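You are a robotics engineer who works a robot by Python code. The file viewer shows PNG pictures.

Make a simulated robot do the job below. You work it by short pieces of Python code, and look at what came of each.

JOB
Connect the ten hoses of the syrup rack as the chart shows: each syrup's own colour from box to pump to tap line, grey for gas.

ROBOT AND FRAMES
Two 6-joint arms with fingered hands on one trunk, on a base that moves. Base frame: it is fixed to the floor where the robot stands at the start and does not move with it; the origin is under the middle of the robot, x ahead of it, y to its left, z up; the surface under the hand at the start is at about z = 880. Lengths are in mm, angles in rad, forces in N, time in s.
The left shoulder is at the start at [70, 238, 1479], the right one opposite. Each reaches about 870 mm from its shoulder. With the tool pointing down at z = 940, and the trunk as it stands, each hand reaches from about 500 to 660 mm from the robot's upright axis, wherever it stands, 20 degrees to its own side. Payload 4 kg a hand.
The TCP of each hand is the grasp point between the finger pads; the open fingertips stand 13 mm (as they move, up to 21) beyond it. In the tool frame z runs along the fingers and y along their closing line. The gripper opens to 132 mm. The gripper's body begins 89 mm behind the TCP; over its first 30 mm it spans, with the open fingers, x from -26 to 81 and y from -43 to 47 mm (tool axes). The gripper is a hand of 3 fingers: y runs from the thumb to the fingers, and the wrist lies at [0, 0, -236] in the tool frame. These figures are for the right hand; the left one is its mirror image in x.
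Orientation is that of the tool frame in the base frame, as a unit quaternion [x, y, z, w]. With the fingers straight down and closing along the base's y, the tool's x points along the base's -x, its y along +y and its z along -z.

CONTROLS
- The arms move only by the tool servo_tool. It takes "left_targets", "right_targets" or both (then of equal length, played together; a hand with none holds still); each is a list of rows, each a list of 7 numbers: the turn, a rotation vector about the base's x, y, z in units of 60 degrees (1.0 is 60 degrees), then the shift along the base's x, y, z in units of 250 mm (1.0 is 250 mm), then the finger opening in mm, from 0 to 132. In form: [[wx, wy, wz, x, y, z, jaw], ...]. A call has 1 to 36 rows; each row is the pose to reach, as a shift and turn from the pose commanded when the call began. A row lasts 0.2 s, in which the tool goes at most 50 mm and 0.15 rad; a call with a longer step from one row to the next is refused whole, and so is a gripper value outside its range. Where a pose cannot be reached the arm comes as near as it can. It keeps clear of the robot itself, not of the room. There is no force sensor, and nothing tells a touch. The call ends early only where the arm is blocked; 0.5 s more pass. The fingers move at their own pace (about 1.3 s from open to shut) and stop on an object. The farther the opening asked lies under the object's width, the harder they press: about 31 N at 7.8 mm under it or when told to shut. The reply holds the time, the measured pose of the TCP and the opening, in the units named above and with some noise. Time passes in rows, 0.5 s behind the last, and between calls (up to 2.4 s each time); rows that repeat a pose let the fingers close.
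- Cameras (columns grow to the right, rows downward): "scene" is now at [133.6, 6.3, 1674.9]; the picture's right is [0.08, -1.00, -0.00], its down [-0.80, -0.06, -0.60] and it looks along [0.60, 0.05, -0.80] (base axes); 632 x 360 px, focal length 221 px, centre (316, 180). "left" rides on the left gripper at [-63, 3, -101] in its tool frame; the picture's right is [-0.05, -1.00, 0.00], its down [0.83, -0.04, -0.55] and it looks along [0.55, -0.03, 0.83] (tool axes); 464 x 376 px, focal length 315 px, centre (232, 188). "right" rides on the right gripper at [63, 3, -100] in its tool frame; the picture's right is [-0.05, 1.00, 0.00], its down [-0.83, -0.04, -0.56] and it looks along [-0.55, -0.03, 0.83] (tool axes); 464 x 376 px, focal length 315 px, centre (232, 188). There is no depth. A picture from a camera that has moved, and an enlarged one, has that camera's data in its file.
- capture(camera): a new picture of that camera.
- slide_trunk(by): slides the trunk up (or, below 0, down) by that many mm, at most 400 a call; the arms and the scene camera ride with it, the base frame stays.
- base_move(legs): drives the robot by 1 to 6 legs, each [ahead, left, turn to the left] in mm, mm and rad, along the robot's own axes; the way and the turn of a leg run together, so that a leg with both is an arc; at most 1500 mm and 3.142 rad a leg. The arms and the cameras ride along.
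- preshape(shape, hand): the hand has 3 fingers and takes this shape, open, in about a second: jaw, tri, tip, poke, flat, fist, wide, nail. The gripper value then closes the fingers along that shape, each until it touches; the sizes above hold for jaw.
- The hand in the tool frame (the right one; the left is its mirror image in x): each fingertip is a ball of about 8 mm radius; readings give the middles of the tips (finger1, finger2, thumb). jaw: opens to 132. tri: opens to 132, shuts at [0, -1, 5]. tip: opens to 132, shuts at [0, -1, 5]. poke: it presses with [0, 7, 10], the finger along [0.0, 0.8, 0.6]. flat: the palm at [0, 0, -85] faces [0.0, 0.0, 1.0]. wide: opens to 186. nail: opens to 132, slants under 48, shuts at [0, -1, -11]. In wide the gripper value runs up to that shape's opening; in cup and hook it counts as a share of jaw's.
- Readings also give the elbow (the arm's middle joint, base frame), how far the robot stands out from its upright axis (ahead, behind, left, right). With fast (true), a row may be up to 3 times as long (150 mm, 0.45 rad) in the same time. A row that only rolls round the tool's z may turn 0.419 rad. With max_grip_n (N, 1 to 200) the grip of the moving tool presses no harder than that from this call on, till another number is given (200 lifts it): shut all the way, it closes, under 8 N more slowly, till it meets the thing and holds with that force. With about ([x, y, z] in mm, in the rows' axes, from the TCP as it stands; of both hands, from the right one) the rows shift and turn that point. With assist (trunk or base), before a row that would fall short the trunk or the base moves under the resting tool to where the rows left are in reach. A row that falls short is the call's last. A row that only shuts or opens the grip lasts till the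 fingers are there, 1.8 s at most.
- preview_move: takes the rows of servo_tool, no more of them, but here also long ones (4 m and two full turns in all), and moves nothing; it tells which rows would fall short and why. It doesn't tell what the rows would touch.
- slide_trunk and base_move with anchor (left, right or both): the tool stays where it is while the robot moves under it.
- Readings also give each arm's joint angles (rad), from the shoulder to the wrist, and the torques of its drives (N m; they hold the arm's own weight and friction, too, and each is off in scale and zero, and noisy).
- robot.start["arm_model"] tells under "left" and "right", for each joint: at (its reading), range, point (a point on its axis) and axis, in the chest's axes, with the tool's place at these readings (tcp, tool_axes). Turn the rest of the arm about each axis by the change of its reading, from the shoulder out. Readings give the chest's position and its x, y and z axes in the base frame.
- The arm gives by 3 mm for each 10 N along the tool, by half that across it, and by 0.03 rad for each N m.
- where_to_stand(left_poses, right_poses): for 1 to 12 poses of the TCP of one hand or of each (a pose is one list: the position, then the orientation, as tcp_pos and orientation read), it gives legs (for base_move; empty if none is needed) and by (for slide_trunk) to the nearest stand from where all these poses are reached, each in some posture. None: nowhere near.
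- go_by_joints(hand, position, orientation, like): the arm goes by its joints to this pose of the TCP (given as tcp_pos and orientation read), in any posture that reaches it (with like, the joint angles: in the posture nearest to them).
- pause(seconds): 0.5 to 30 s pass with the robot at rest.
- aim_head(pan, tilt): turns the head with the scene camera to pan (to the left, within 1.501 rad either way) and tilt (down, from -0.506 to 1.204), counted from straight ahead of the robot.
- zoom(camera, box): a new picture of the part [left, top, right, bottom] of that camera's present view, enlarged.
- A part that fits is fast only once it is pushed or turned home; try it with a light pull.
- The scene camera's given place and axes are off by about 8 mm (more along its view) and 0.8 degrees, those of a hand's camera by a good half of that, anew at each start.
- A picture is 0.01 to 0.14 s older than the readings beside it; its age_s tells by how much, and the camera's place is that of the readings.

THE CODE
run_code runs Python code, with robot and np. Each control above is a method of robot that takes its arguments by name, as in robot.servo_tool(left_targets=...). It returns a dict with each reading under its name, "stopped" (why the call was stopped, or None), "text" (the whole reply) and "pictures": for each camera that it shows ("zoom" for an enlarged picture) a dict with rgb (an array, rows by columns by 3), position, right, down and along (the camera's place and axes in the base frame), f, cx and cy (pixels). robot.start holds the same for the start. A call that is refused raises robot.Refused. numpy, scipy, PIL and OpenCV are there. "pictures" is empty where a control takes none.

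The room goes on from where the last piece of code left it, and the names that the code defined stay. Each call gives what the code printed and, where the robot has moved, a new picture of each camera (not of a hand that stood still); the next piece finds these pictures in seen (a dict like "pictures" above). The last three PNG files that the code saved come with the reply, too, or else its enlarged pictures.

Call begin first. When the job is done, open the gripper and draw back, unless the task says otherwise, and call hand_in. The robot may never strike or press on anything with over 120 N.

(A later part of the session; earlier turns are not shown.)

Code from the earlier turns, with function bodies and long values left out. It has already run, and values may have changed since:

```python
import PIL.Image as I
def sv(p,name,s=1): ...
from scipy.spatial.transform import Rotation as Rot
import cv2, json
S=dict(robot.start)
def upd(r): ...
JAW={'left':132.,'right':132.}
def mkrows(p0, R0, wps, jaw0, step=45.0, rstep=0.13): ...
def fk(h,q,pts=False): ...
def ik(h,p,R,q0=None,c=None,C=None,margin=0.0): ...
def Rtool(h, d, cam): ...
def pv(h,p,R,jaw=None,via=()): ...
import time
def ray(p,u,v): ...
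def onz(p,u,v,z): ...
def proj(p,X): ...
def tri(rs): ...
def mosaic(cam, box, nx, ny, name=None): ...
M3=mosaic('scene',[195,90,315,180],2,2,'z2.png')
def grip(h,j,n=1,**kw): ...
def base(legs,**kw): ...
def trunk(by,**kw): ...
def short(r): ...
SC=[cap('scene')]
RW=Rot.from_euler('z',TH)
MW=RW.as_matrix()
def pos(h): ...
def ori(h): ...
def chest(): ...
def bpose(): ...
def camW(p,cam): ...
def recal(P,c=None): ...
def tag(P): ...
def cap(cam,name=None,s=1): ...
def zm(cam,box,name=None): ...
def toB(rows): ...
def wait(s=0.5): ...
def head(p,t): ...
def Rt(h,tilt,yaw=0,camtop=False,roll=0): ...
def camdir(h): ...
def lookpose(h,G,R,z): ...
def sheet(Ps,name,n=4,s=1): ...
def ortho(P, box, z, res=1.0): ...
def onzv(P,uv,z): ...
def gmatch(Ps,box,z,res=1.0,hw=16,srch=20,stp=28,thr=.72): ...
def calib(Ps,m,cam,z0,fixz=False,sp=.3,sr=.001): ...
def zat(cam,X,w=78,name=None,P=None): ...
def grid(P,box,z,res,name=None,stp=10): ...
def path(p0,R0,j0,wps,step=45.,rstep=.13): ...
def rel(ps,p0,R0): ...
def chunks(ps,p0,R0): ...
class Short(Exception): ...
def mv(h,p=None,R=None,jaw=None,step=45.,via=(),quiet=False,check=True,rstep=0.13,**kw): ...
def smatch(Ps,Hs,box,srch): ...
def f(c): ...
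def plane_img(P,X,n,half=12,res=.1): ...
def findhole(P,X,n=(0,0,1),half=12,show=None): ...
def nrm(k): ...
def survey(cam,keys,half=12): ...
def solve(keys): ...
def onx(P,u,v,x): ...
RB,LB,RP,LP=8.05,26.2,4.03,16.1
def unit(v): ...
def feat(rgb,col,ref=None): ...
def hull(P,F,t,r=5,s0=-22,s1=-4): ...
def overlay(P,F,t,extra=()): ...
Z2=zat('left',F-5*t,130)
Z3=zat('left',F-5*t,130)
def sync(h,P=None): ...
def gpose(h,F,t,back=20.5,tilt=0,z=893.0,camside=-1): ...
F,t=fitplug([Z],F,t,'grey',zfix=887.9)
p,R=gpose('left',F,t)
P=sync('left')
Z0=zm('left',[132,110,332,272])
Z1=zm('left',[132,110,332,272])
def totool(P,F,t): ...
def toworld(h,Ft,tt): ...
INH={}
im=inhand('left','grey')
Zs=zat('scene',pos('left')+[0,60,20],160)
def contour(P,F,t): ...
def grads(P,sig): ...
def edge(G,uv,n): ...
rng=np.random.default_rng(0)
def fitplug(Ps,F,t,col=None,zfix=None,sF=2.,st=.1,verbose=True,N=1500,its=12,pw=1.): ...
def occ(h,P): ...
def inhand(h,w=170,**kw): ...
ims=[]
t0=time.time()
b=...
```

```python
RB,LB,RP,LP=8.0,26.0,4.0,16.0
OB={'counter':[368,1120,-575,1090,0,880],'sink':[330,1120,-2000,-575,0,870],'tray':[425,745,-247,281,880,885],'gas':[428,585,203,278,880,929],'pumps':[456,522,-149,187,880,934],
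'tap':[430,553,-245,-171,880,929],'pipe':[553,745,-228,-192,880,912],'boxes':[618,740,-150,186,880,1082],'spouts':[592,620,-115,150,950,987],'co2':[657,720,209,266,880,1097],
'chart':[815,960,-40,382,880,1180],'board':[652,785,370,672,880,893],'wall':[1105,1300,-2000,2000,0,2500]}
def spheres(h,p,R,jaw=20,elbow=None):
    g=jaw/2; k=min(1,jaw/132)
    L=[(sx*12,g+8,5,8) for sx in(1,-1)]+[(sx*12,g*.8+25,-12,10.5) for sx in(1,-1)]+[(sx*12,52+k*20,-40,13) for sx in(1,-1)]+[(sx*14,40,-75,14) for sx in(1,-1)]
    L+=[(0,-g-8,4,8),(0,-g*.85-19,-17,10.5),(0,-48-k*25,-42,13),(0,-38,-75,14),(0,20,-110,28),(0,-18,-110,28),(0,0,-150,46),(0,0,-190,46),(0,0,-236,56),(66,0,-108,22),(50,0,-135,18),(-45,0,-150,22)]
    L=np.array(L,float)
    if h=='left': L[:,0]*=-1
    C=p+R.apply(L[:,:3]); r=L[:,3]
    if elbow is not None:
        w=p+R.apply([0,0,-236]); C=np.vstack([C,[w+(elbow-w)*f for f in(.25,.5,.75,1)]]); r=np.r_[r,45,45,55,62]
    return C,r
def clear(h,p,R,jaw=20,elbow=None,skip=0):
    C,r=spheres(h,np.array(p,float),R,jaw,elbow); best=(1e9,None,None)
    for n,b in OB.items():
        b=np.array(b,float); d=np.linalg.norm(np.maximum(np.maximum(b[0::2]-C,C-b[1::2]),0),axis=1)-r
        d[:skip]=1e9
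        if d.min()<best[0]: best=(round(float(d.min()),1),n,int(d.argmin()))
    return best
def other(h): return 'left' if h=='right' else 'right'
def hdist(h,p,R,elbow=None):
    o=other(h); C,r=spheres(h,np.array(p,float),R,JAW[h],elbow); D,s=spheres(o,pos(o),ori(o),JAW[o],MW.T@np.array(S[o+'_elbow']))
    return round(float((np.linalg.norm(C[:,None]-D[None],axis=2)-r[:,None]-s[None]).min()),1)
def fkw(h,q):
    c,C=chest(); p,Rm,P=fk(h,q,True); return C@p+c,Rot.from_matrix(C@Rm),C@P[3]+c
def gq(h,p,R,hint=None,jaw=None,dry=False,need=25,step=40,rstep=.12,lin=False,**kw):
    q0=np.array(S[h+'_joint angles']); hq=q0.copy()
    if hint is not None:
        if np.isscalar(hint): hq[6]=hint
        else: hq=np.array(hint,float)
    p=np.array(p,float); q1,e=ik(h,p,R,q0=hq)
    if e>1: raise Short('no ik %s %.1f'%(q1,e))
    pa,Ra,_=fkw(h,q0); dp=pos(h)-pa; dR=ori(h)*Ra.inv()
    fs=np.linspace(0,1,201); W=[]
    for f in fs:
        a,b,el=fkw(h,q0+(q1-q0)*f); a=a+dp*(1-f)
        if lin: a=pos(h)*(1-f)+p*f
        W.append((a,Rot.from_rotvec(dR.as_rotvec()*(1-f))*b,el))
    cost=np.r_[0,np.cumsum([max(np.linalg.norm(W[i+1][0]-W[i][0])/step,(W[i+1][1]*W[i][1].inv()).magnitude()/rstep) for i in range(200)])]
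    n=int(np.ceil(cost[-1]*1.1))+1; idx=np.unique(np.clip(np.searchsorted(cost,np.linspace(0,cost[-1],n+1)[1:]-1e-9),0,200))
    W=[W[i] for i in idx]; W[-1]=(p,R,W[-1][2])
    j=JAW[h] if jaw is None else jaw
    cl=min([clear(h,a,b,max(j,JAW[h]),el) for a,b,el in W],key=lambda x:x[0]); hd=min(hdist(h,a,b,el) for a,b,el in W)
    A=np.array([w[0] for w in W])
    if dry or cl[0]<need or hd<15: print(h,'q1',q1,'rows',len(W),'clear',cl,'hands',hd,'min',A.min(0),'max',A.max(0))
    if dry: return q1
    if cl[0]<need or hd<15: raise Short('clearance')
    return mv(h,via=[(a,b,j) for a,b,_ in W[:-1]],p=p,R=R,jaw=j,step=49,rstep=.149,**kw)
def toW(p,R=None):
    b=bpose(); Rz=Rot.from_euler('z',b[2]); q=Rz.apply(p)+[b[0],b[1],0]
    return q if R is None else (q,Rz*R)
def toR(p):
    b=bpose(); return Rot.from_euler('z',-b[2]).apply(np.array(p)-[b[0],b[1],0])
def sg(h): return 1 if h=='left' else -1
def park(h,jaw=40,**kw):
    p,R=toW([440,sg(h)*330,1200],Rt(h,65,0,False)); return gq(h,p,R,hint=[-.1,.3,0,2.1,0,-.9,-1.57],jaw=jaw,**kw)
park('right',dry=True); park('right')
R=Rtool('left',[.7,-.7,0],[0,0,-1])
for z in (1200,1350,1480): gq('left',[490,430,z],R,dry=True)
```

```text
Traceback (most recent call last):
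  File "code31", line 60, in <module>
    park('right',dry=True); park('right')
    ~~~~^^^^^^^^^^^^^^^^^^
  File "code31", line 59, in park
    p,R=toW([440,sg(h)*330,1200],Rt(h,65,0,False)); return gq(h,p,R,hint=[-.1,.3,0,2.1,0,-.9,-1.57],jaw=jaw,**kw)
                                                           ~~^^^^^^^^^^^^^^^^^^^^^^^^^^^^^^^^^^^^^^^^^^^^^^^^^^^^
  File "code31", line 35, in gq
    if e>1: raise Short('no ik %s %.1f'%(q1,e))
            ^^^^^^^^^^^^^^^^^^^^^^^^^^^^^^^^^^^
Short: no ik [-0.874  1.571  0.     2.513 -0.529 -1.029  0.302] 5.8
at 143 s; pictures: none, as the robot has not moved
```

```python
for q in ([0,.15,0,2.15,0,-.9,-1.57],[-.2,.15,0,2.2,0,-.6,-1.57],[-.4,.2,0,2.3,0,-.3,-1.57],[.2,.15,0,2.2,0,-1.3,-1.57]):
    p,R,el=fkw('right',q); print(q,p,R.apply([0,0,1]),el)
def park(h,jaw=40,q6=-1.57,**kw):
    q=[-.2,.15,0,2.2,0,-.6,q6]; p,R,_=fkw(h,q); return gq(h,p,R,hint=q,jaw=jaw,**kw)
park('right')
R=Rtool('left',[.7,-.7,0],[0,0,-1])
for z in (1200,1350,1480):
    try: gq('left',[560,400,z],R,dry=True)
    except Short as e: print(e)
```

```text
[0, 0.15, 0, 2.15, 0, -0.9, -1.57] [ 599.989 -285.545 1234.017] [ 0.948 -0.064 -0.312] [  95.18  -287.243 1161.731]
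[-0.2, 0.15, 0, 2.2, 0, -0.6, -1.57] [ 563.845 -270.664 1224.15 ] [ 0.985 -0.013 -0.17 ] [  31.63  -286.089 1162.087]
[-0.4, 0.2, 0, 2.3, 0, -0.3, -1.57] [ 513.391 -253.832 1252.985] [0.998 0.065 0.022] [ -29.782 -300.755 1177.632]
[0.2, 0.15, 0, 2.2, 0, -1.3, -1.57] [ 603.336 -294.349 1279.041] [ 0.888 -0.109 -0.447] [ 157.535 -288.376 1174.011]
right [ 563.485 -270.122 1224.8  ] q [-0.206  0.162  0.     2.206  0.007 -0.595 -1.567] gap 41.0
left q1 [-0.063  0.915  0.     1.334  2.654 -0.973  2.892] rows 18 clear (75.4, 'counter', 0) hands 521.9 min [488.57  324.641 970.596] max [ 560.  400. 1200.]
no ik [-0.04   1.223  0.     1.511  2.862 -0.892  3.002] 23.2
no ik [ 0.163  1.304  0.     1.518  2.862 -0.915  3.002] 65.8
at 146 s; pictures: scene, right
```

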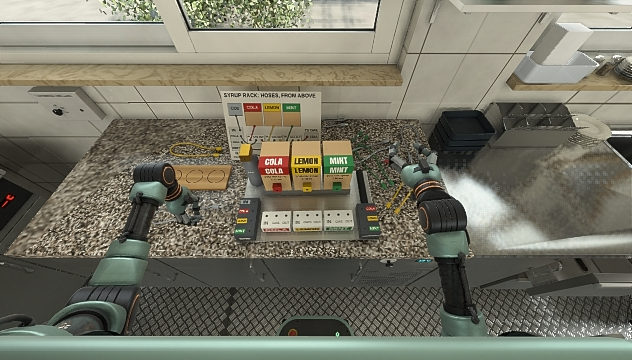

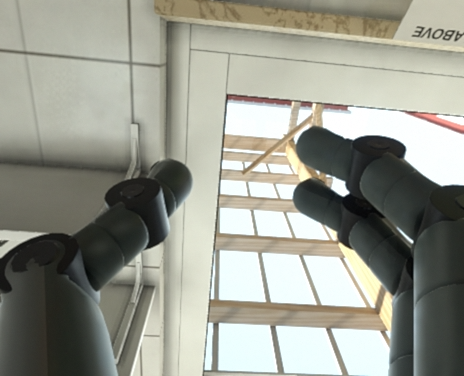

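```python
def iks(h,p,R,n=14,**kw):
    out=[]
    for i in range(n):
        q0=[rng.uniform(-.5,1.5),rng.uniform(-.2,1.3),0,rng.uniform(.8,2.2),rng.uniform(-2.5,2.5),rng.uniform(-1.5,1.5),rng.uniform(-2.8,2.8)]
        q,e=ik(h,p,R,q0=q0,**kw)
        if e<.5 and not any(np.abs(q-o).max()<.05 for o in out): out.append(q)
    return out
for P_ in ([520,0,1480],[520,100,1480],[560,250,1480]):
  for a in (0,45,80):
    for up in (0,30):
        d=[np.cos(np.radians(a))*np.cos(np.radians(up)),-np.sin(np.radians(a))*np.cos(np.radians(up)),np.sin(np.radians(up))]
        p,R=toW(P_,Rtool('left',d,[0,0,-1]))
        print(P_,a,up,*[q.round(2) for q in iks('left',p,R,8)])
```

```text
[520, 0, 1480] 0 0
[520, 0, 1480] 0 30
[520, 0, 1480] 45 0
[520, 0, 1480] 45 30
[520, 0, 1480] 80 0 [ 0.61 -0.01  0.    1.95 -1.73  1.48  0.99] [ 0.61 -0.01  0.    1.95  1.41 -1.48 -2.15]
[520, 0, 1480] 80 30 [ 0.37 -0.13  0.    1.85 -1.36  1.17  0.54]
[520, 100, 1480] 0 0
[520, 100, 1480] 0 30
[520, 100, 1480] 45 0 [ 0.37  0.3   0.    2.41 -2.17  1.14  1.46]
[520, 100, 1480] 45 30 [ 0.09  0.06  0.    2.26 -1.64  0.63  0.62] [ 0.09  0.07  0.    2.26  1.5  -0.63 -2.52]
[520, 100, 1480] 80 0 [ 0.6   0.4   0.    1.9   1.82 -1.34 -2.22] [ 0.6   0.4   0.    1.9  -1.33  1.34  0.92]
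[520, 100, 1480] 80 30 [ 0.37  0.25  0.    1.83 -0.96  1.08  0.48] [ 0.37  0.25  0.    1.83  2.18 -1.08 -2.66]
[560, 250, 1480] 0 0
[560, 250, 1480] 0 30 [ 0.03  0.12  0.    2.33 -0.2  -0.27 -1.28]
[560, 250, 1480] 45 0 [ 0.16  1.3   0.    2.09  2.19 -0.38 -2.31] [ 0.16  1.3   0.    2.1  -0.95  0.38  0.83]
[560, 250, 1480] 45 30 [ 0.1   0.81  0.    1.99 -0.26  0.44 -0.22]
[560, 250, 1480] 80 0 [ 0.71  0.7   0.    1.47 -0.97  1.5   0.63] [ 0.71  0.7   0.    1.47  2.17 -1.5  -2.51]
[560, 250, 1480] 80 30 [ 0.51  0.59  0.    1.45 -0.56  1.29  0.31] [ 0.51  0.59  0.    1.45  2.59 -1.29 -2.83]
at 146 s; pictures: none, as the robot has not moved
```

```python
def poseB(p,R): return [float(x) for x in np.r_[MW@np.array(p,float),(RW*R).as_quat()]]
def RB_(h,az,phi=25,t=(0,0,-1)):
    # axial grip; az: direction (deg, from +u to +v) of the camera side
    c=np.array([np.cos(np.radians(az)),np.sin(np.radians(az)),0]); a=np.radians(phi)
    return Rtool(h,np.cos(a)*np.array(t,float)-np.sin(a)*c,c)
r=robot.where_to_stand(right_poses=[poseB(*toW([500,-60,960],RB_('right',-115)))]); print(r)
for x in (450,500,550,600):
    s=''
    for y in (50,0,-40,-80,-120):
        p,R=toW([x,y,960],RB_('right',-115)); r=robot.where_to_stand(right_poses=[poseB(p,R)])
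        q,e=ik('right',p,R,q0=[.3,0,0,1.4,-.4,-1.4,-2.5])
        ok=r.get('legs')==[] and abs(r.get('by') or 0)<1
        s+=' %d:%s(q1 %.2f q6 %.2f)'%(y,'OK' if ok else '--',q[1],q[6])
    print(x,s)
```

```text
{'stopped': None, 'text': 'legs: [[0.0, 75.0, 0.0]]\nby: 0.0', 'legs': [[0.0, 75.0, 0.0]], 'by': 0.0, 'pictures': {}}
450  50:--(q1 -0.40 q6 -2.74) 0:--(q1 -0.40 q6 -2.75) -40:--(q1 -0.36 q6 -2.75) -80:--(q1 -0.23 q6 -2.73) -120:OK(q1 -0.10 q6 -2.70)
500  50:--(q1 -0.40 q6 -2.67) 0:--(q1 -0.40 q6 -2.69) -40:--(q1 -0.30 q6 -2.69) -80:--(q1 -0.20 q6 -2.69) -120:OK(q1 -0.08 q6 -2.69)
550  50:--(q1 -0.40 q6 -2.60) 0:--(q1 -0.34 q6 -2.64) -40:--(q1 -0.25 q6 -2.66) -80:--(q1 -0.16 q6 -2.68) -120:--(q1 -0.07 q6 -2.70)
600  50:--(q1 -0.37 q6 -2.55) 0:--(q1 -0.29 q6 -2.61) -40:--(q1 -0.22 q6 -2.65) -80:--(q1 -0.14 q6 -2.68) -120:--(q1 -0.06 q6 -2.72)
at 146 s; pictures: scene
```

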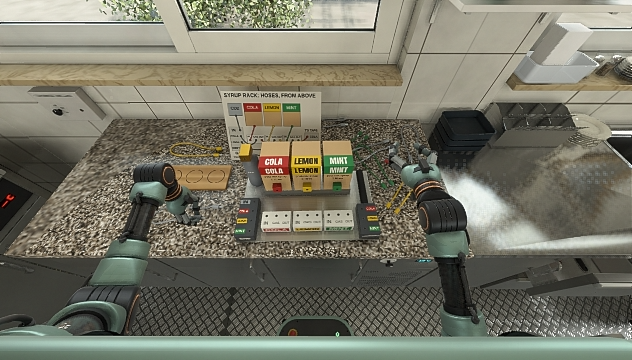

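```python
def reach(h,p,R,hint):
    q0=np.array(S[h+'_joint angles']); q1,e=ik(h,p,R,q0=hint)
    if e>1: return 'noik',q1
    ps=[fkw(h,q0+(q1-q0)*f)[:2]+(JAW[h],) for f in np.linspace(0,1,13)[1:]]
    t=robot.preview_move(**{h+'_targets':rel(ps,pos(h),ori(h))})['text'].split('\n')[0]
    return ('OK' if 'every row' in t else t[28:110]),q1
for x in (480,540,600):
    for y in (20,-20,-60,-100):
        p,R=toW([x,y,960],RB_('right',-115)); s,q=reach('right',p,R,[.3,0,0,1.4,-.4,-1.4,-2.5]); print(x,y,s,q.round(2))
for P_,a,up in (([560,-20,1480],60,30),([560,-80,1480],70,30),([600,-80,1480],60,30),([520,-100,1480],80,20),([600,0,1480],45,30)):
    d=[np.cos(np.radians(a))*np.cos(np.radians(up)),-np.sin(np.radians(a))*np.cos(np.radians(up)),np.sin(np.radians(up))]
    p,R=toW(P_,Rtool('left',d,[0,0,-1])); s,q=reach('left',p,R,[.3,0,0,1.9,-1.4,1,.5]); print(P_,a,up,s,q.round(2))
```

```text
480 20 noik [ 0.11 -0.4   0.    1.47  0.05 -1.41 -2.71]
480 -20  row 8, 9, 10, 11, 12 (row 8: the arm would meet the robot's body; short by 4.0 mm [ 0.06 -0.38  0.    1.57  0.02 -1.44 -2.71]
480 -60  row 10, 11, 12 (row 10: the arm would meet the robot's body; short by 4.0 mm and  [ 0.06 -0.27  0.    1.61  0.13 -1.48 -2.71]
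480 -100 OK [ 0.06 -0.15  0.    1.64  0.24 -1.51 -2.7 ]
540 20  row 8, 9, 10, 11, 12 (row 8: the arm would meet the robot's body; short by 14.0 m [ 0.29 -0.39  0.    1.26  0.01 -1.34 -2.63]
540 -20  row 10, 11, 12 (row 10: the arm would meet the robot's body; short by 36.0 mm and [ 0.27 -0.31  0.    1.32  0.09 -1.39 -2.66]
540 -60  row 12 (row 12: the arm would meet the robot's body; short by 31.0 mm and 0.14 ra [ 0.26 -0.22  0.    1.37  0.18 -1.43 -2.67]
540 -100 OK [ 0.25 -0.12  0.    1.4   0.27 -1.46 -2.69]
600 20  row 9, 10, 11, 12 (row 9: the arm would meet the robot's body; short by 7.0 mm an [ 0.54 -0.32  0.    0.91  0.1  -1.23 -2.59]
600 -20  row 12 (row 12: the arm would meet the robot's body; short by 13.0 mm and 0.052 r [ 0.5  -0.25  0.    1.    0.16 -1.29 -2.63]
600 -60 OK [ 0.48 -0.18  0.    1.05  0.23 -1.33 -2.67]
600 -100 OK [ 0.47 -0.1   0.    1.09  0.3  -1.36 -2.7 ]
[560, -20, 1480] 60 30 row 8, 10, 11, 12 (row 8: the arm can't take that pose from this posture; short by [ 0.29 -0.34  0.    1.93 -1.71  0.99  0.45]
[560, -80, 1480] 70 30 noik [ 0.4  -0.4   0.    1.74 -1.66  1.12  0.4 ]
[600, -80, 1480] 60 30 noik [ 0.44 -0.4   0.    1.67 -1.69  0.98  0.3 ]
[520, -100, 1480] 80 20 noik [ 0.45 -0.4   0.    1.8  -1.78  1.34  0.62]
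[600, 0, 1480] 45 30 row 10, 11, 12 (row 10: the arm would meet the robot's body; short by 72.0 mm and  [ 0.28 -0.39  0.    1.93 -1.87  0.8   0.37]
at 146 s; pictures: scene
```

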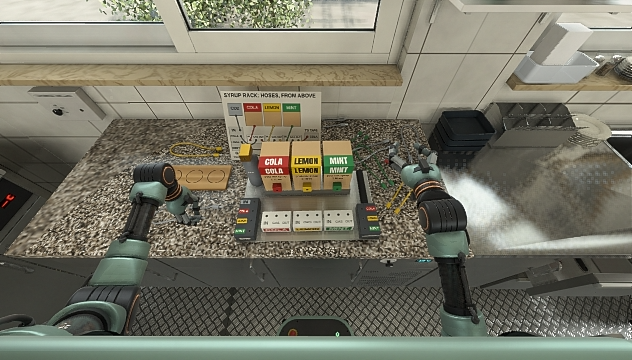

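```python
def RA_(h,a,up=0,cam=(0,0,-1)):
    d=[np.cos(np.radians(a))*np.cos(np.radians(up)),-sg(h)*np.sin(np.radians(a))*np.cos(np.radians(up)),np.sin(np.radians(up))]
    return Rtool(h,d,cam)
for P_,a,up in (([580,-70,1480],90,0),([580,-100,1480],90,0),([580,-70,1480],85,10),([540,-90,1480],90,10),([580,-130,1480],90,0)):
    p,R=toW(P_,RA_('left',a,up))
    for hint in ([.6,0,0,1.7,-1.6,1.5,.8],[.6,0,0,1.7,1.6,-1.5,-2.3]):
        s,q=reach('left',p,R,hint); print(P_,a,up,s,q.round(2))
```

```text
[580, -70, 1480] 90 0 OK [ 0.84 -0.18  0.    1.46 -1.75  1.55  0.74]
[580, -70, 1480] 90 0 OK [ 0.84 -0.18  0.    1.46  1.39 -1.55 -2.41]
[580, -100, 1480] 90 0 OK [ 0.84 -0.26  0.    1.44 -1.82  1.54  0.72]
[580, -100, 1480] 90 0 OK [ 0.84 -0.26  0.    1.44  1.32 -1.54 -2.43]
[580, -70, 1480] 85 10 row 7 (row 7: the arm can't take that pose from this posture; short by 49.0 mm and [ 0.71 -0.21  0.    1.56 -1.7   1.39  0.68]
[580, -70, 1480] 85 10 OK [ 0.71 -0.21  0.    1.56  1.44 -1.39 -2.46]
[540, -90, 1480] 90 10 row 12 (row 12: the arm would meet the robot's body; short by 12.0 mm and 0.087 ra [ 0.66 -0.29  0.    1.63 -1.72  1.48  0.71]
[540, -90, 1480] 90 10 row 12 (row 12: the arm would meet the robot's body; short by 41.0 mm and 0.89 rad [ 0.66 -0.29  0.    1.63  1.42 -1.48 -2.43]
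[580, -130, 1480] 90 0 row 7, 12 (row 7: the arm can't take that pose from this posture; short by 76.0 mm [ 0.85 -0.33  0.    1.4  -1.89  1.52  0.69]
[580, -130, 1480] 90 0 row 12 (row 12: the arm would meet the robot's body; short by 33.0 mm and 0.768 ra [ 0.85 -0.33  0.    1.4   1.25 -1.52 -2.45]
at 146 s; pictures: scene
```

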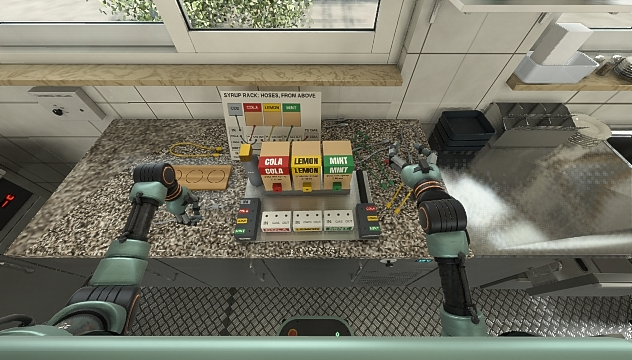

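```python
ims=[]
for pan,tilt in ((1.2,.7),(-1.2,.7),(.5,.2),(-.5,.2)):
    head(pan,tilt); ims.append(cap('scene'))
ROOM=ims
sheet(ims,'z0.png',2); head(0,.95);
```

```text
at 156 s; pictures: scene, z0.png
```

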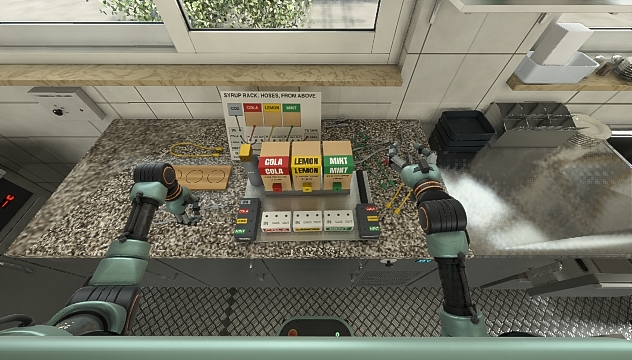

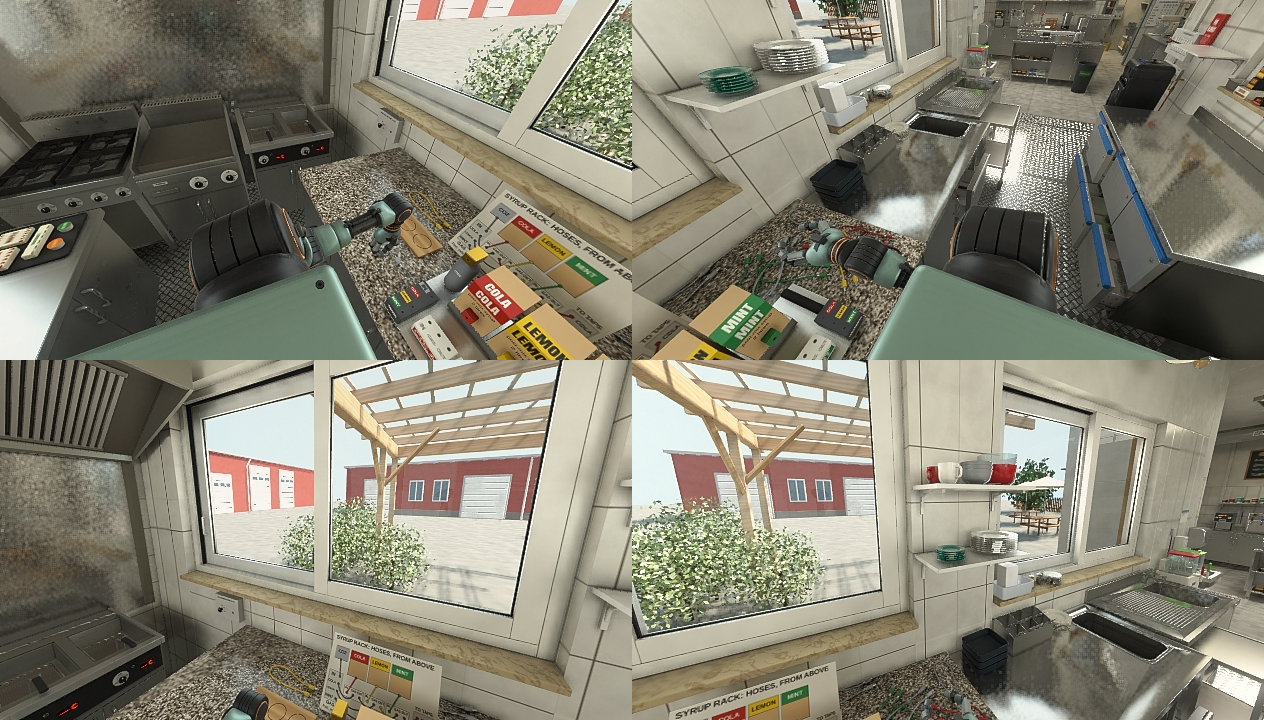

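```python
for n,P,uv,z in [('tblL corner',ROOM[0],(101,209),880),('tblL edge',ROOM[0],(52,335),880),('tblL floor',ROOM[0],(158,297),0),('stove',ROOM[0],(133,180),880),('fryer',ROOM[0],(255,150),880),
  ('backR corner',ROOM[1],(1170-632,258),880),('backR far',ROOM[1],(1100-632,112),880),('backR drawer',ROOM[1],(1110-632,292),450),('sink edge',ROOM[1],(950-632,190),860),('sink edge2',ROOM[1],(985-632,125),860)]:
    print(n,onz(P,*uv,z))
for n,P,uv,x in [('sill bottom',ROOM[3],(915-632,628-360),1060),('shelf wall',ROOM[3],(915-632,553-360),1105),('shelf2 wall',ROOM[3],(912-632,486-360),1105)]: print(n,onx(P,*uv,x))
print('shelf corner',onz(ROOM[3],938-632,572-360,1400))
print('sill',tri([ray(ROOM[3],917-632,620-360),ray(recal(camW(SC[0],'scene')) if 'A0' not in SC[0] else SC[0],381,84)]))
print('chart top',tri([ray(ROOM[2],442,676-360),ray(recal(camW(M3,'scene')),875,76)]),tri([ray(ROOM[2],334,632-360),ray(recal(camW(M3,'scene')),63,104)]))
```

```text
tblL corner [-626.715 1186.83   880.   ]
tblL edge [-601.333  598.134  880.   ]
tblL floor [-736.224 1155.789    0.   ]
stove [-524.951 1388.29   880.   ]
fryer [ 188.067 1437.446  880.   ]
backR corner [-596.613 -854.476  880.   ]
backR far [ -530.609 -2349.213   880.   ]
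backR drawer [-566.616 -894.711  450.   ]
sink edge [ 383.439 -946.68   860.   ]
sink edge2 [  382.689 -1791.316   860.   ]
sill bottom [1060.    -392.567 1112.7  ]
shelf wall [1105.    -422.036 1476.574]
shelf2 wall [1105.    -418.37  1787.853]
shelf corner [1004.514 -493.65  1400.   ]
sill (array([1335.313, -507.28 ,  972.541]), [1.52, 1.52])
chart top (array([ 797.279,  -34.905, 1245.08 ]), [7.83, 7.83]) (array([1009.935,  396.   , 1118.756]), [3.41, 3.41])
at 156 s; pictures: none, as the robot has not moved
```

```python
OB.update(sill=[1030,1110,-400,1200,1095,1150],shelf=[800,1110,-1100,-410,1380,2000],trays=[880,1110,-900,-620,870,1000],chart=[815,960,-30,385,880,1160])
def bgo(u,v,th=0.,**kw):
    b=bpose(); d=Rot.from_euler('z',-b[2]).apply([u-b[0],v-b[1],0]); dt=th-b[2]
    if abs(dt)>1e-3:
        # an arc: correct the leg so that its chord is d
        k=(dt/2)/np.sin(dt/2); d=k*Rot.from_euler('z',-dt/2).apply(d)
    r=upd(robot.base_move(legs=[[float(d[0]),float(d[1]),float(dt)]],**kw)); print('base',bpose(),r['stopped'] or '',*short(r)); return r
bgo(0,170,0,anchor='left'); print(pos('left'),pos('right'))
R=RA_('left',90,0,(1,0,0))
gq('left',[500,420,1440],R,hint=[.6,.5,0,1.5,1.8,-1.5,2.3],dry=True)
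```

```text
base [  2.031 163.791   0.002] 
[487.596 410.182 974.3  ] [ 571.925  -93.409 1224.3  ]
left q1 [ 0.55   0.773  0.     1.538  2.345 -1.596  2.097] rows 20 clear (88.7, 'counter', 0) hands 385.6 min [498.492 375.468 982.926] max [ 551.526  420.    1440.   ]
at 160 s; pictures: scene, right
```

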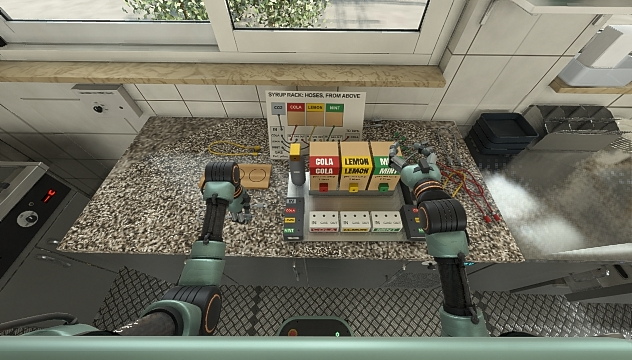

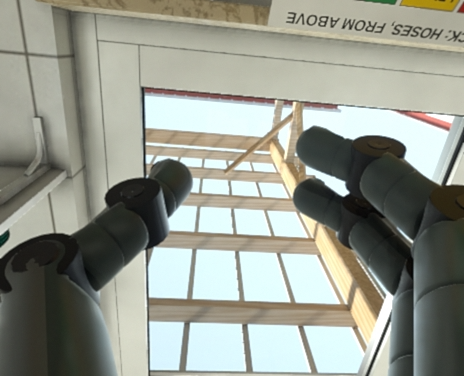

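```python
gq('left',[490,450,1380],R,hint=[.6,.5,0,1.5,1.8,-1.5,2.3],step=25,lin=True); wait(1)
M=mosaic('scene',[60,60,320,280],2,2,'z0.png')
```

```text
left [ 490.204  450.197 1378.5  ] q [ 0.422  0.822  0.     1.466  2.386 -1.651  1.925] gap 10.7
at 169 s; pictures: scene, left, z0.png
```

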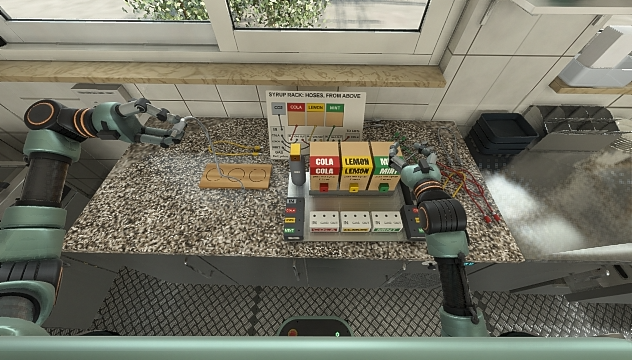

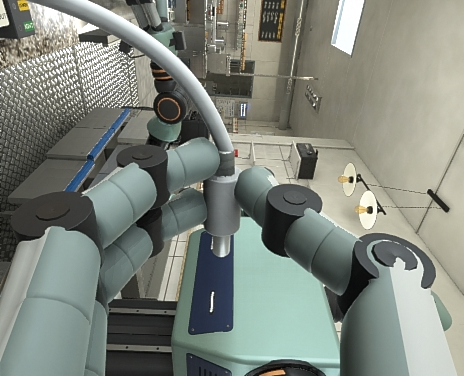

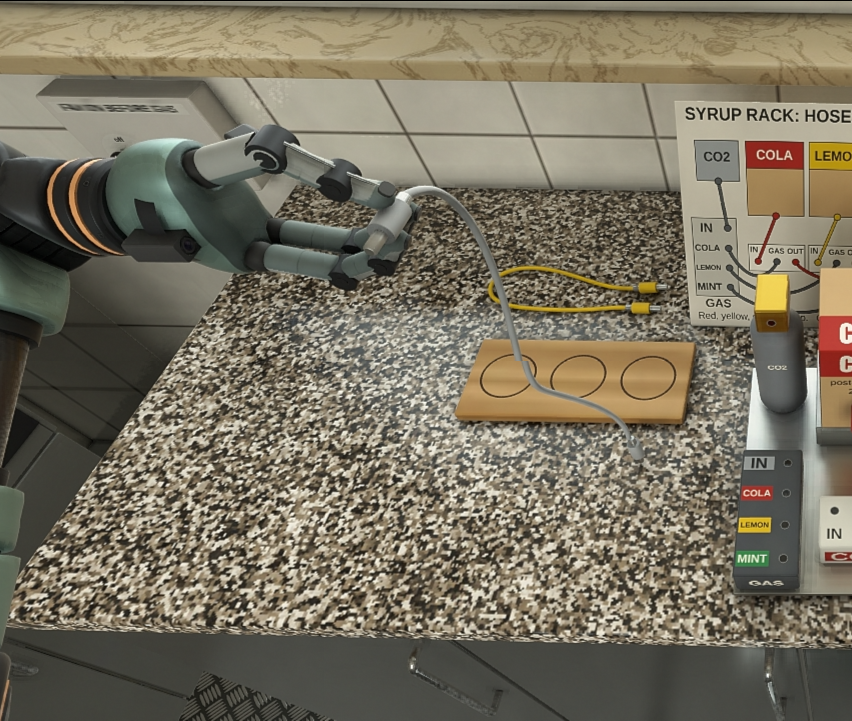

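```python
P0=mosaic('scene',[200,170,305,230],1,1)
bgo(0,530,0,anchor='left'); wait(2); print(pos('left'),pos('right'),S['left_joint angles'])
```

```text
base [  0.868 464.871   0.003] 
[ 490.253  452.318 1377.4  ] [ 568.806  206.882 1223.9  ] [0.421, -0.063, 0.0, 1.855, 1.506, -1.593, 2.279]
at 182 s; pictures: scene, right, 385_zoom.png
```

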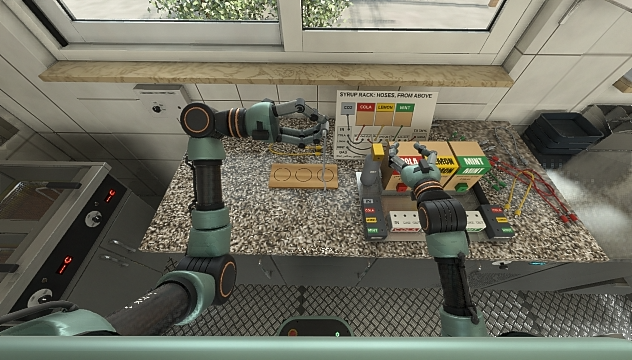

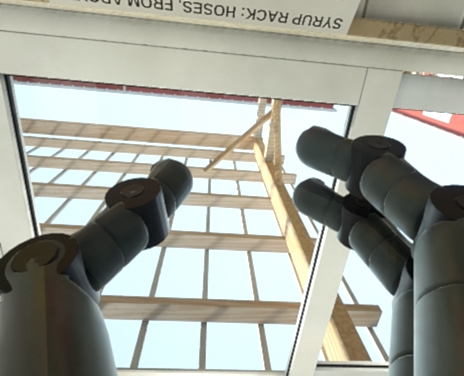

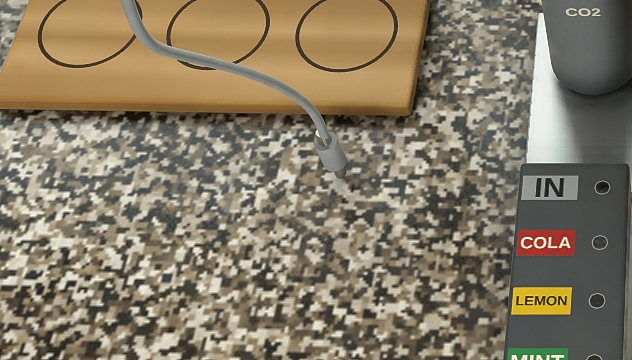

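```python
print(r['text'] if False else S['text'][-600:])
P1=mosaic('scene',[270,110,375,230],1,2,'z0.png')
```

```text
-0.124, 0.754, 0.008, 0.645]
right_finger_gap: 41.0
right_shape: jaw
right_fingertips: [[11.3, 27.7, 4.9], [-11.2, 27.7, 5.2], [-0.6, -28.8, 4.1]]
right_joint angles: [-0.206, 0.159, 0.0, 2.206, 0.007, -0.597, -1.571]
right_joint torques: [4.5, 1.83, 0.47, 6.4, -0.13, 0.77, -0.01]
right_elbow: [6.2, 181.4, 1163.5]
trunk travel left (down, up): [-925.0, 15.0]
robot x, y, heading: [-75.4, 458.5, 0.168]
stands out: [587.0, 255.0, 295.0, 344.0]
chest position: [-74.3, 460.2, 1478.1]
chest axes: [[0.9861, 0.1663, -0.002], [-0.1663, 0.9861, 0.0003], [0.0021, 0.0, 1.0]]
head pan, tilt: [0.002, 0.949]
at 185 s; pictures: z0.png
```

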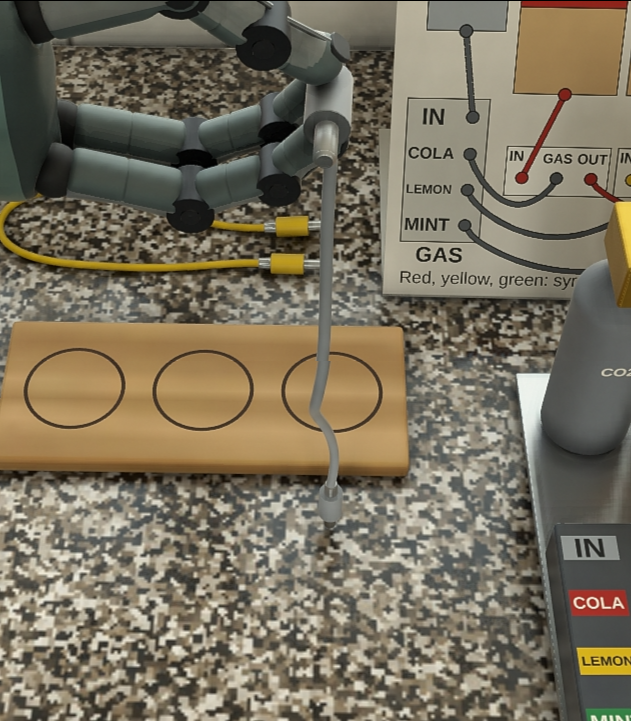

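```python
X,e=tri([ray(P0,331,156),ray(P1,330,502)]);print(X,e)
F,t=fitplug([P0,P1],X+[0,0,-13],[0,0,-1],sF=3,st=.15)
sheet([cv2.resize(overlay(P,F,t)[int(proj(P,F)[1])-50:int(proj(P,F)[1])+30,int(proj(P,F)[0])-40:int(proj(P,F)[0])+40],None,fx=5,fy=5) for P in (P0,P1)],'z0.png',2)
```

```text
[629.349 424.525 873.614] [4.95, 4.95]
plug F [623.344 421.855 863.782] t [-0.113 -0.082 -0.99 ] score 37.5
at 185 s; pictures: z0.png
```

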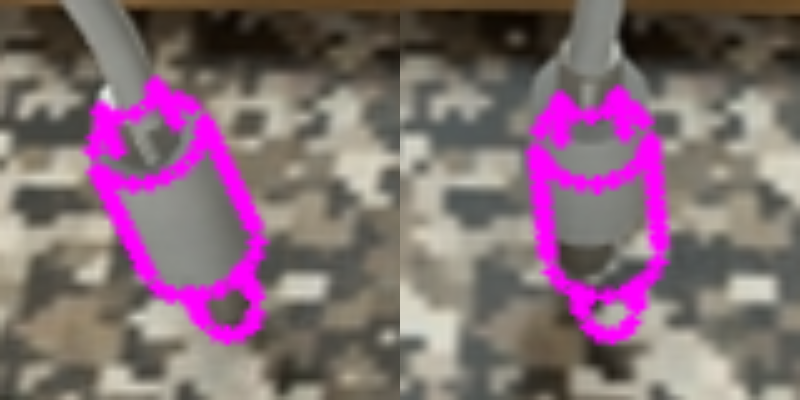

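```python
mv('left',[490,415,1400],step=10)
R=RB_('right',-115,28)
c=np.array([np.cos(np.radians(-115)),np.sin(np.radians(-115)),0])
p=np.array([585,390,960])+c*55+[0,0,45]
gq('right',p,R,hint=[.3,0,0,1.4,.3,-1.4,-2.6],jaw=50); wait(2)
a=cap('right'); wait(.5); b=cap('right')
sheet([a,b],'z0.png',2)
```

```text
left [ 489.272  415.377 1400.2  ] q [ 0.457 -0.206  0.     1.864  1.37  -1.635  2.32 ] gap 10.8
right q1 [ 0.321 -0.025  0.     1.439  0.413 -1.539 -2.665] rows 15 clear (12.3, 'boxes', 8) hands 181.8 min [ 561.756  206.718 1005.   ] max [ 599.589  340.153 1196.523]
Traceback (most recent call last):
  File "code44", line 6, in <module>
    gq('right',p,R,hint=[.3,0,0,1.4,.3,-1.4,-2.6],jaw=50); wait(2)
    ~~^^^^^^^^^^^^^^^^^^^^^^^^^^^^^^^^^^^^^^^^^^^^^^^^^^^
  File "code31", line 50, in gq
    if cl[0]<need or hd<15: raise Short('clearance')
                            ^^^^^^^^^^^^^^^^^^^^^^^^
Short: clearance
at 191 s; pictures: scene, left
```

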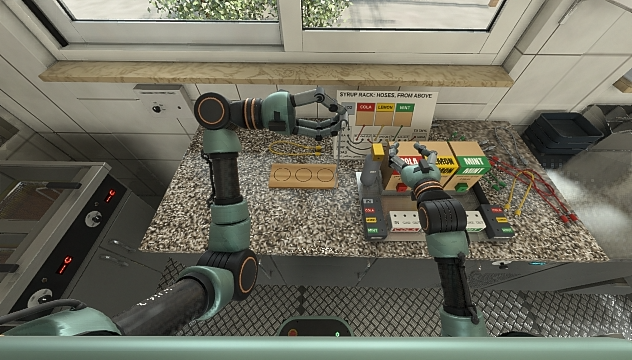

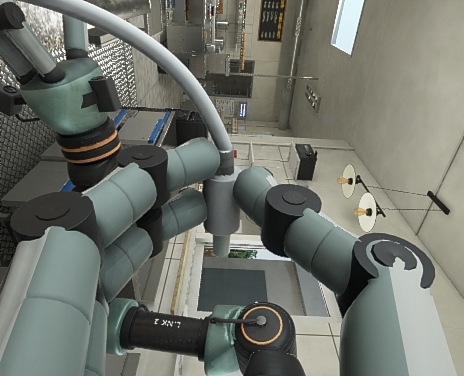

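```python
gq('right',[500,300,1060],Rtool('right',[.6,.35,-.7],[-.6,-.5,-.5]),hint=[0,0,0,1.9,.3,-1.2,-2.2],jaw=50,lin=True)
gq('right',p,R,lin=True); wait(2)
a=cap('right'); wait(.5); b=cap('right')
sheet([a,b],'z0.png',2)
```

```text
right [ 500.452  300.481 1061.3  ] q [-0.169  0.065  0.     2.063  0.436 -1.201 -2.22 ] gap 50.4
right [ 562.802  341.294 1005.3  ] q [ 0.304 -0.024  0.     1.463  0.421 -1.538 -2.662] gap 50.4
at 201 s; pictures: scene, right, left, z0.png
```

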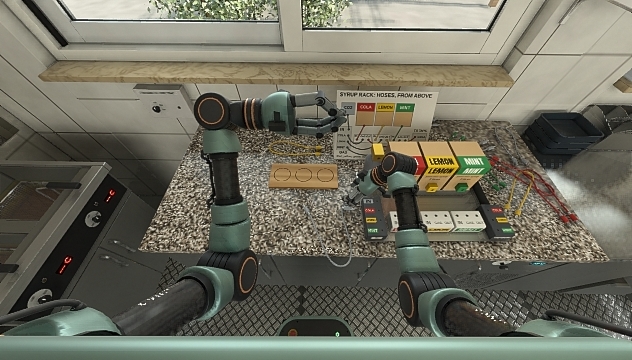

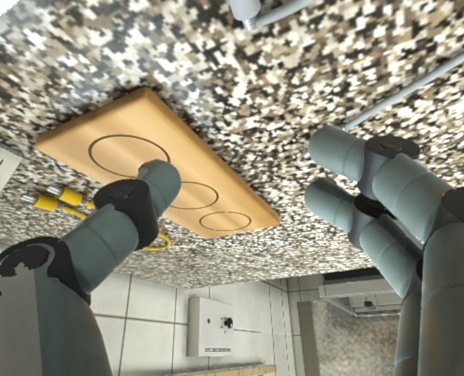

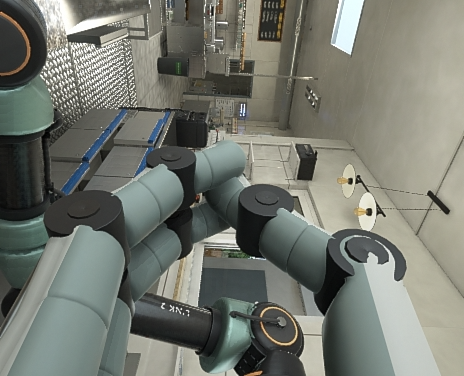

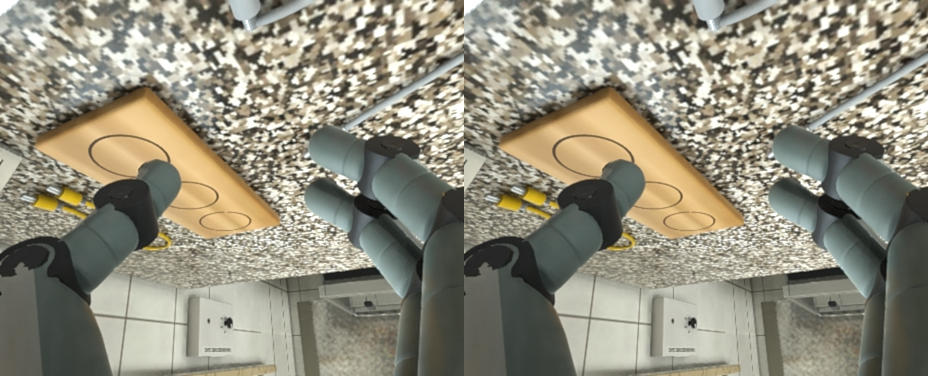

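```python
gq('right',[500,280,1080],Rtool('right',[.6,.35,-.7],[-.6,-.5,-.5]),hint=[0,0,0,1.9,.3,-1.2,-2.2],jaw=50,lin=True)
M=mosaic('scene',[270,170,375,290],1,2)
grid(M,[300,700,280,600],886,.5,'z0.png',50);
```

```text
right [ 499.534  279.142 1081.1  ] q [-0.157  0.183  0.     2.107  0.51  -1.223 -2.14 ] gap 50.4
at 203 s; pictures: scene, right, z0.png
```

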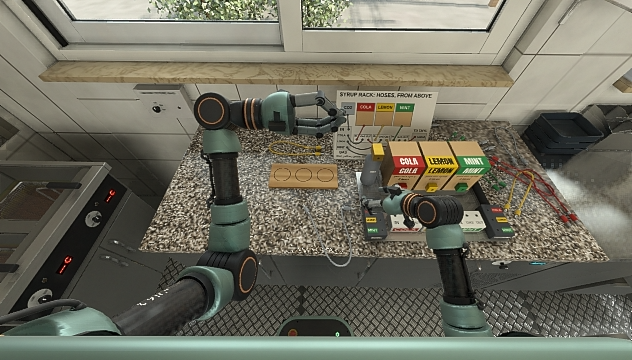

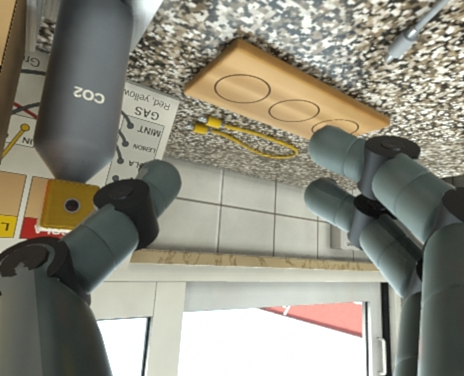

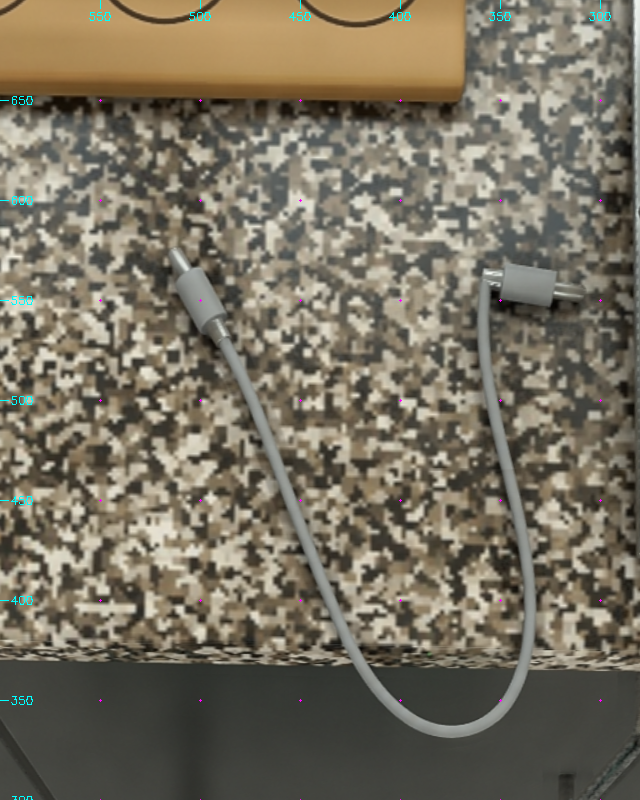

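```python
gq('right',[480,240,1150],Rt('right',65,10,False),hint=[-.3,.1,0,2.2,0,-.7,-1.57],lin=True,jaw=40)
park('left',jaw=30)
bgo(0,220,0)
F=np.array([564,511,887.8]);t=unit([.9,.44,0])
p,R=gpose('left',F,t,back=20)
gq('left',p+[0,0,45],R,hint=[.3,.1,0,1.4,.1,-1.6,-1.1],jaw=30); wait()
P=sync('left'); Z=occ('left',zat('left',F-10*t,160,P=P))
F,t=fitplug([Z],F,t,zfix=887.8,sF=4)
I.fromarray(overlay(Z,F,t)).save('z0.png')
```

```text
right [ 479.713  239.864 1150.1  ] q [-0.452  0.22   0.     2.344  0.225 -0.742 -1.59 ] gap 40.4
left [ 566.23   728.996 1225.   ] q [-0.206  0.154  0.     2.21  -0.007 -0.604 -1.562] gap 29.9
base [ -1.398 224.783  -0.006] 
left [545.056 505.033 936.4  ] q [ 0.426  0.096  0.     1.154  0.089 -1.58  -1.154] gap 29.9
plug F [560.426 505.886 887.982] t [0.874 0.486 0.015] score 36.7
at 221 s; pictures: scene, right, left, z0.png
```

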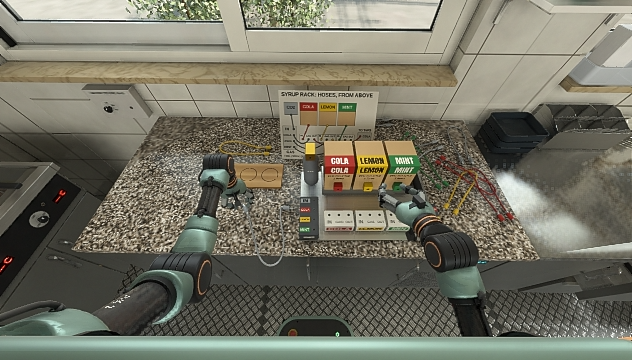

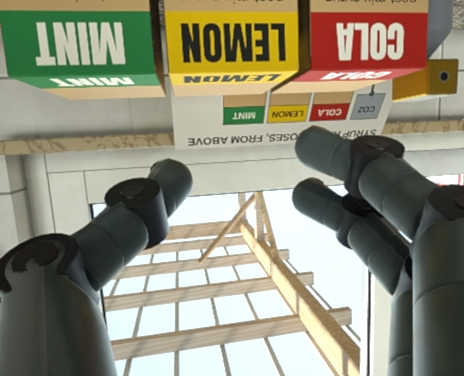

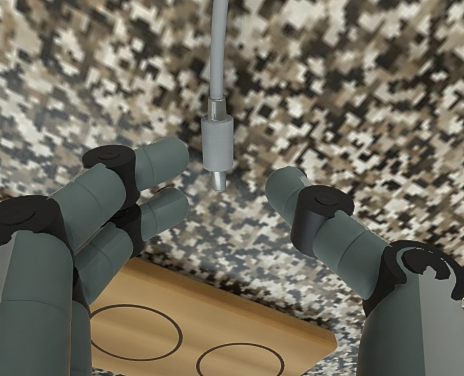

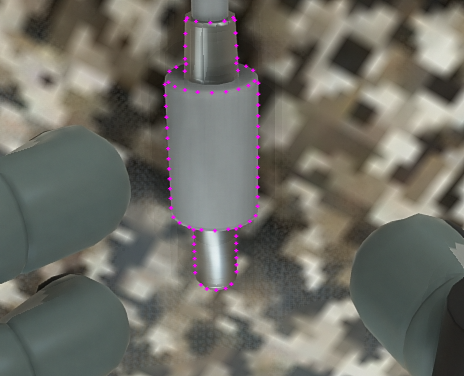

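```python
def pick(h,F,t,back=20,tilt=0,z=891.5,force=8,zp=887.8,camside=-1):
    p,R=gpose(h,F,t,back,tilt,z,camside)
    mv(h,p+[0,0,10],R,step=15,quiet=True)
    P=sync(h); Z=occ(h,zat(h,F-10*t,190,P=P)); F,t=fitplug([Z],F,t,zfix=zp,sF=1.5,st=.05); im=overlay(Z,F,t)
    p,R=gpose(h,F,t,back,tilt,z,camside)
    mv(h,p,R,step=5,via=[(p+[0,0,6],R,None)],quiet=True)
    P=sync(h); print('down',pos(h),'want',p); INH[h]=totool(P,F,t)
    grip(h,0,max_grip_n=force); print('gap',S[h+'_finger_gap'],S[h+'_fingertips'])
    return im
im=pick('left',F,t)
mv('left',pos('left')+[0,0,25],step=8)
ims=[im]
for i in range(4):
    print(S['clock'],S['left_fingertips']); ims.append(inhand('left',w=200,sF=1.2,st=.06)); 
    if i<3: wait(20)
sheet(ims,'z0.png',3)
```

```text
plug F [559.811 507.46  888.162] t [0.873 0.486 0.027] score 28.6
down [542.159 496.997 894.564] want [542.336 497.733 891.5  ]
gap 18.7 [[-11.8, 15.4, 5.3], [12.1, 16.7, 4.8], [0.1, -19.0, 3.7]]
left [542.081 497.519 916.3  ] q [ 0.422  0.079  0.     1.1    0.077 -1.524 -1.098] gap 11.0
225.3 [[-12.6, 12.0, 4.2], [12.2, 13.8, 5.1], [-0.3, -15.1, 3.5]]
left in hand [19.632 -0.766  6.846] [ 0.997 -0.052 -0.059] world [558.699 508.288 909.794] [0.846 0.531 0.055] score 19.6
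245.3 [[-12.6, 12.0, 4.2], [12.2, 13.8, 5.1], [-0.3, -15.1, 3.5]]
left in hand [19.847 -0.723  6.976] [ 0.997 -0.048 -0.055] world [558.714 508.411 909.419] [0.848 0.527 0.05 ] score 19.6
265.3 [[-11.9, 11.1, 4.9], [12.2, 13.8, 5.1], [-0.3, -15.1, 3.5]]
left in hand [19.908 -1.034  7.11 ] [ 0.997 -0.046 -0.064] world [558.611 508.714 909.28 ] [0.849 0.525 0.059] score 20.1
285.3 [[-11.9, 11.1, 4.9], [12.2, 13.8, 5.1], [-0.3, -15.1, 3.5]]
left in hand [19.993 -0.895  7.248] [ 0.997 -0.047 -0.057] world [558.752 508.633 909.142] [0.849 0.527 0.052] score 20.0
at 285 s; pictures: scene, left, z0.png
```

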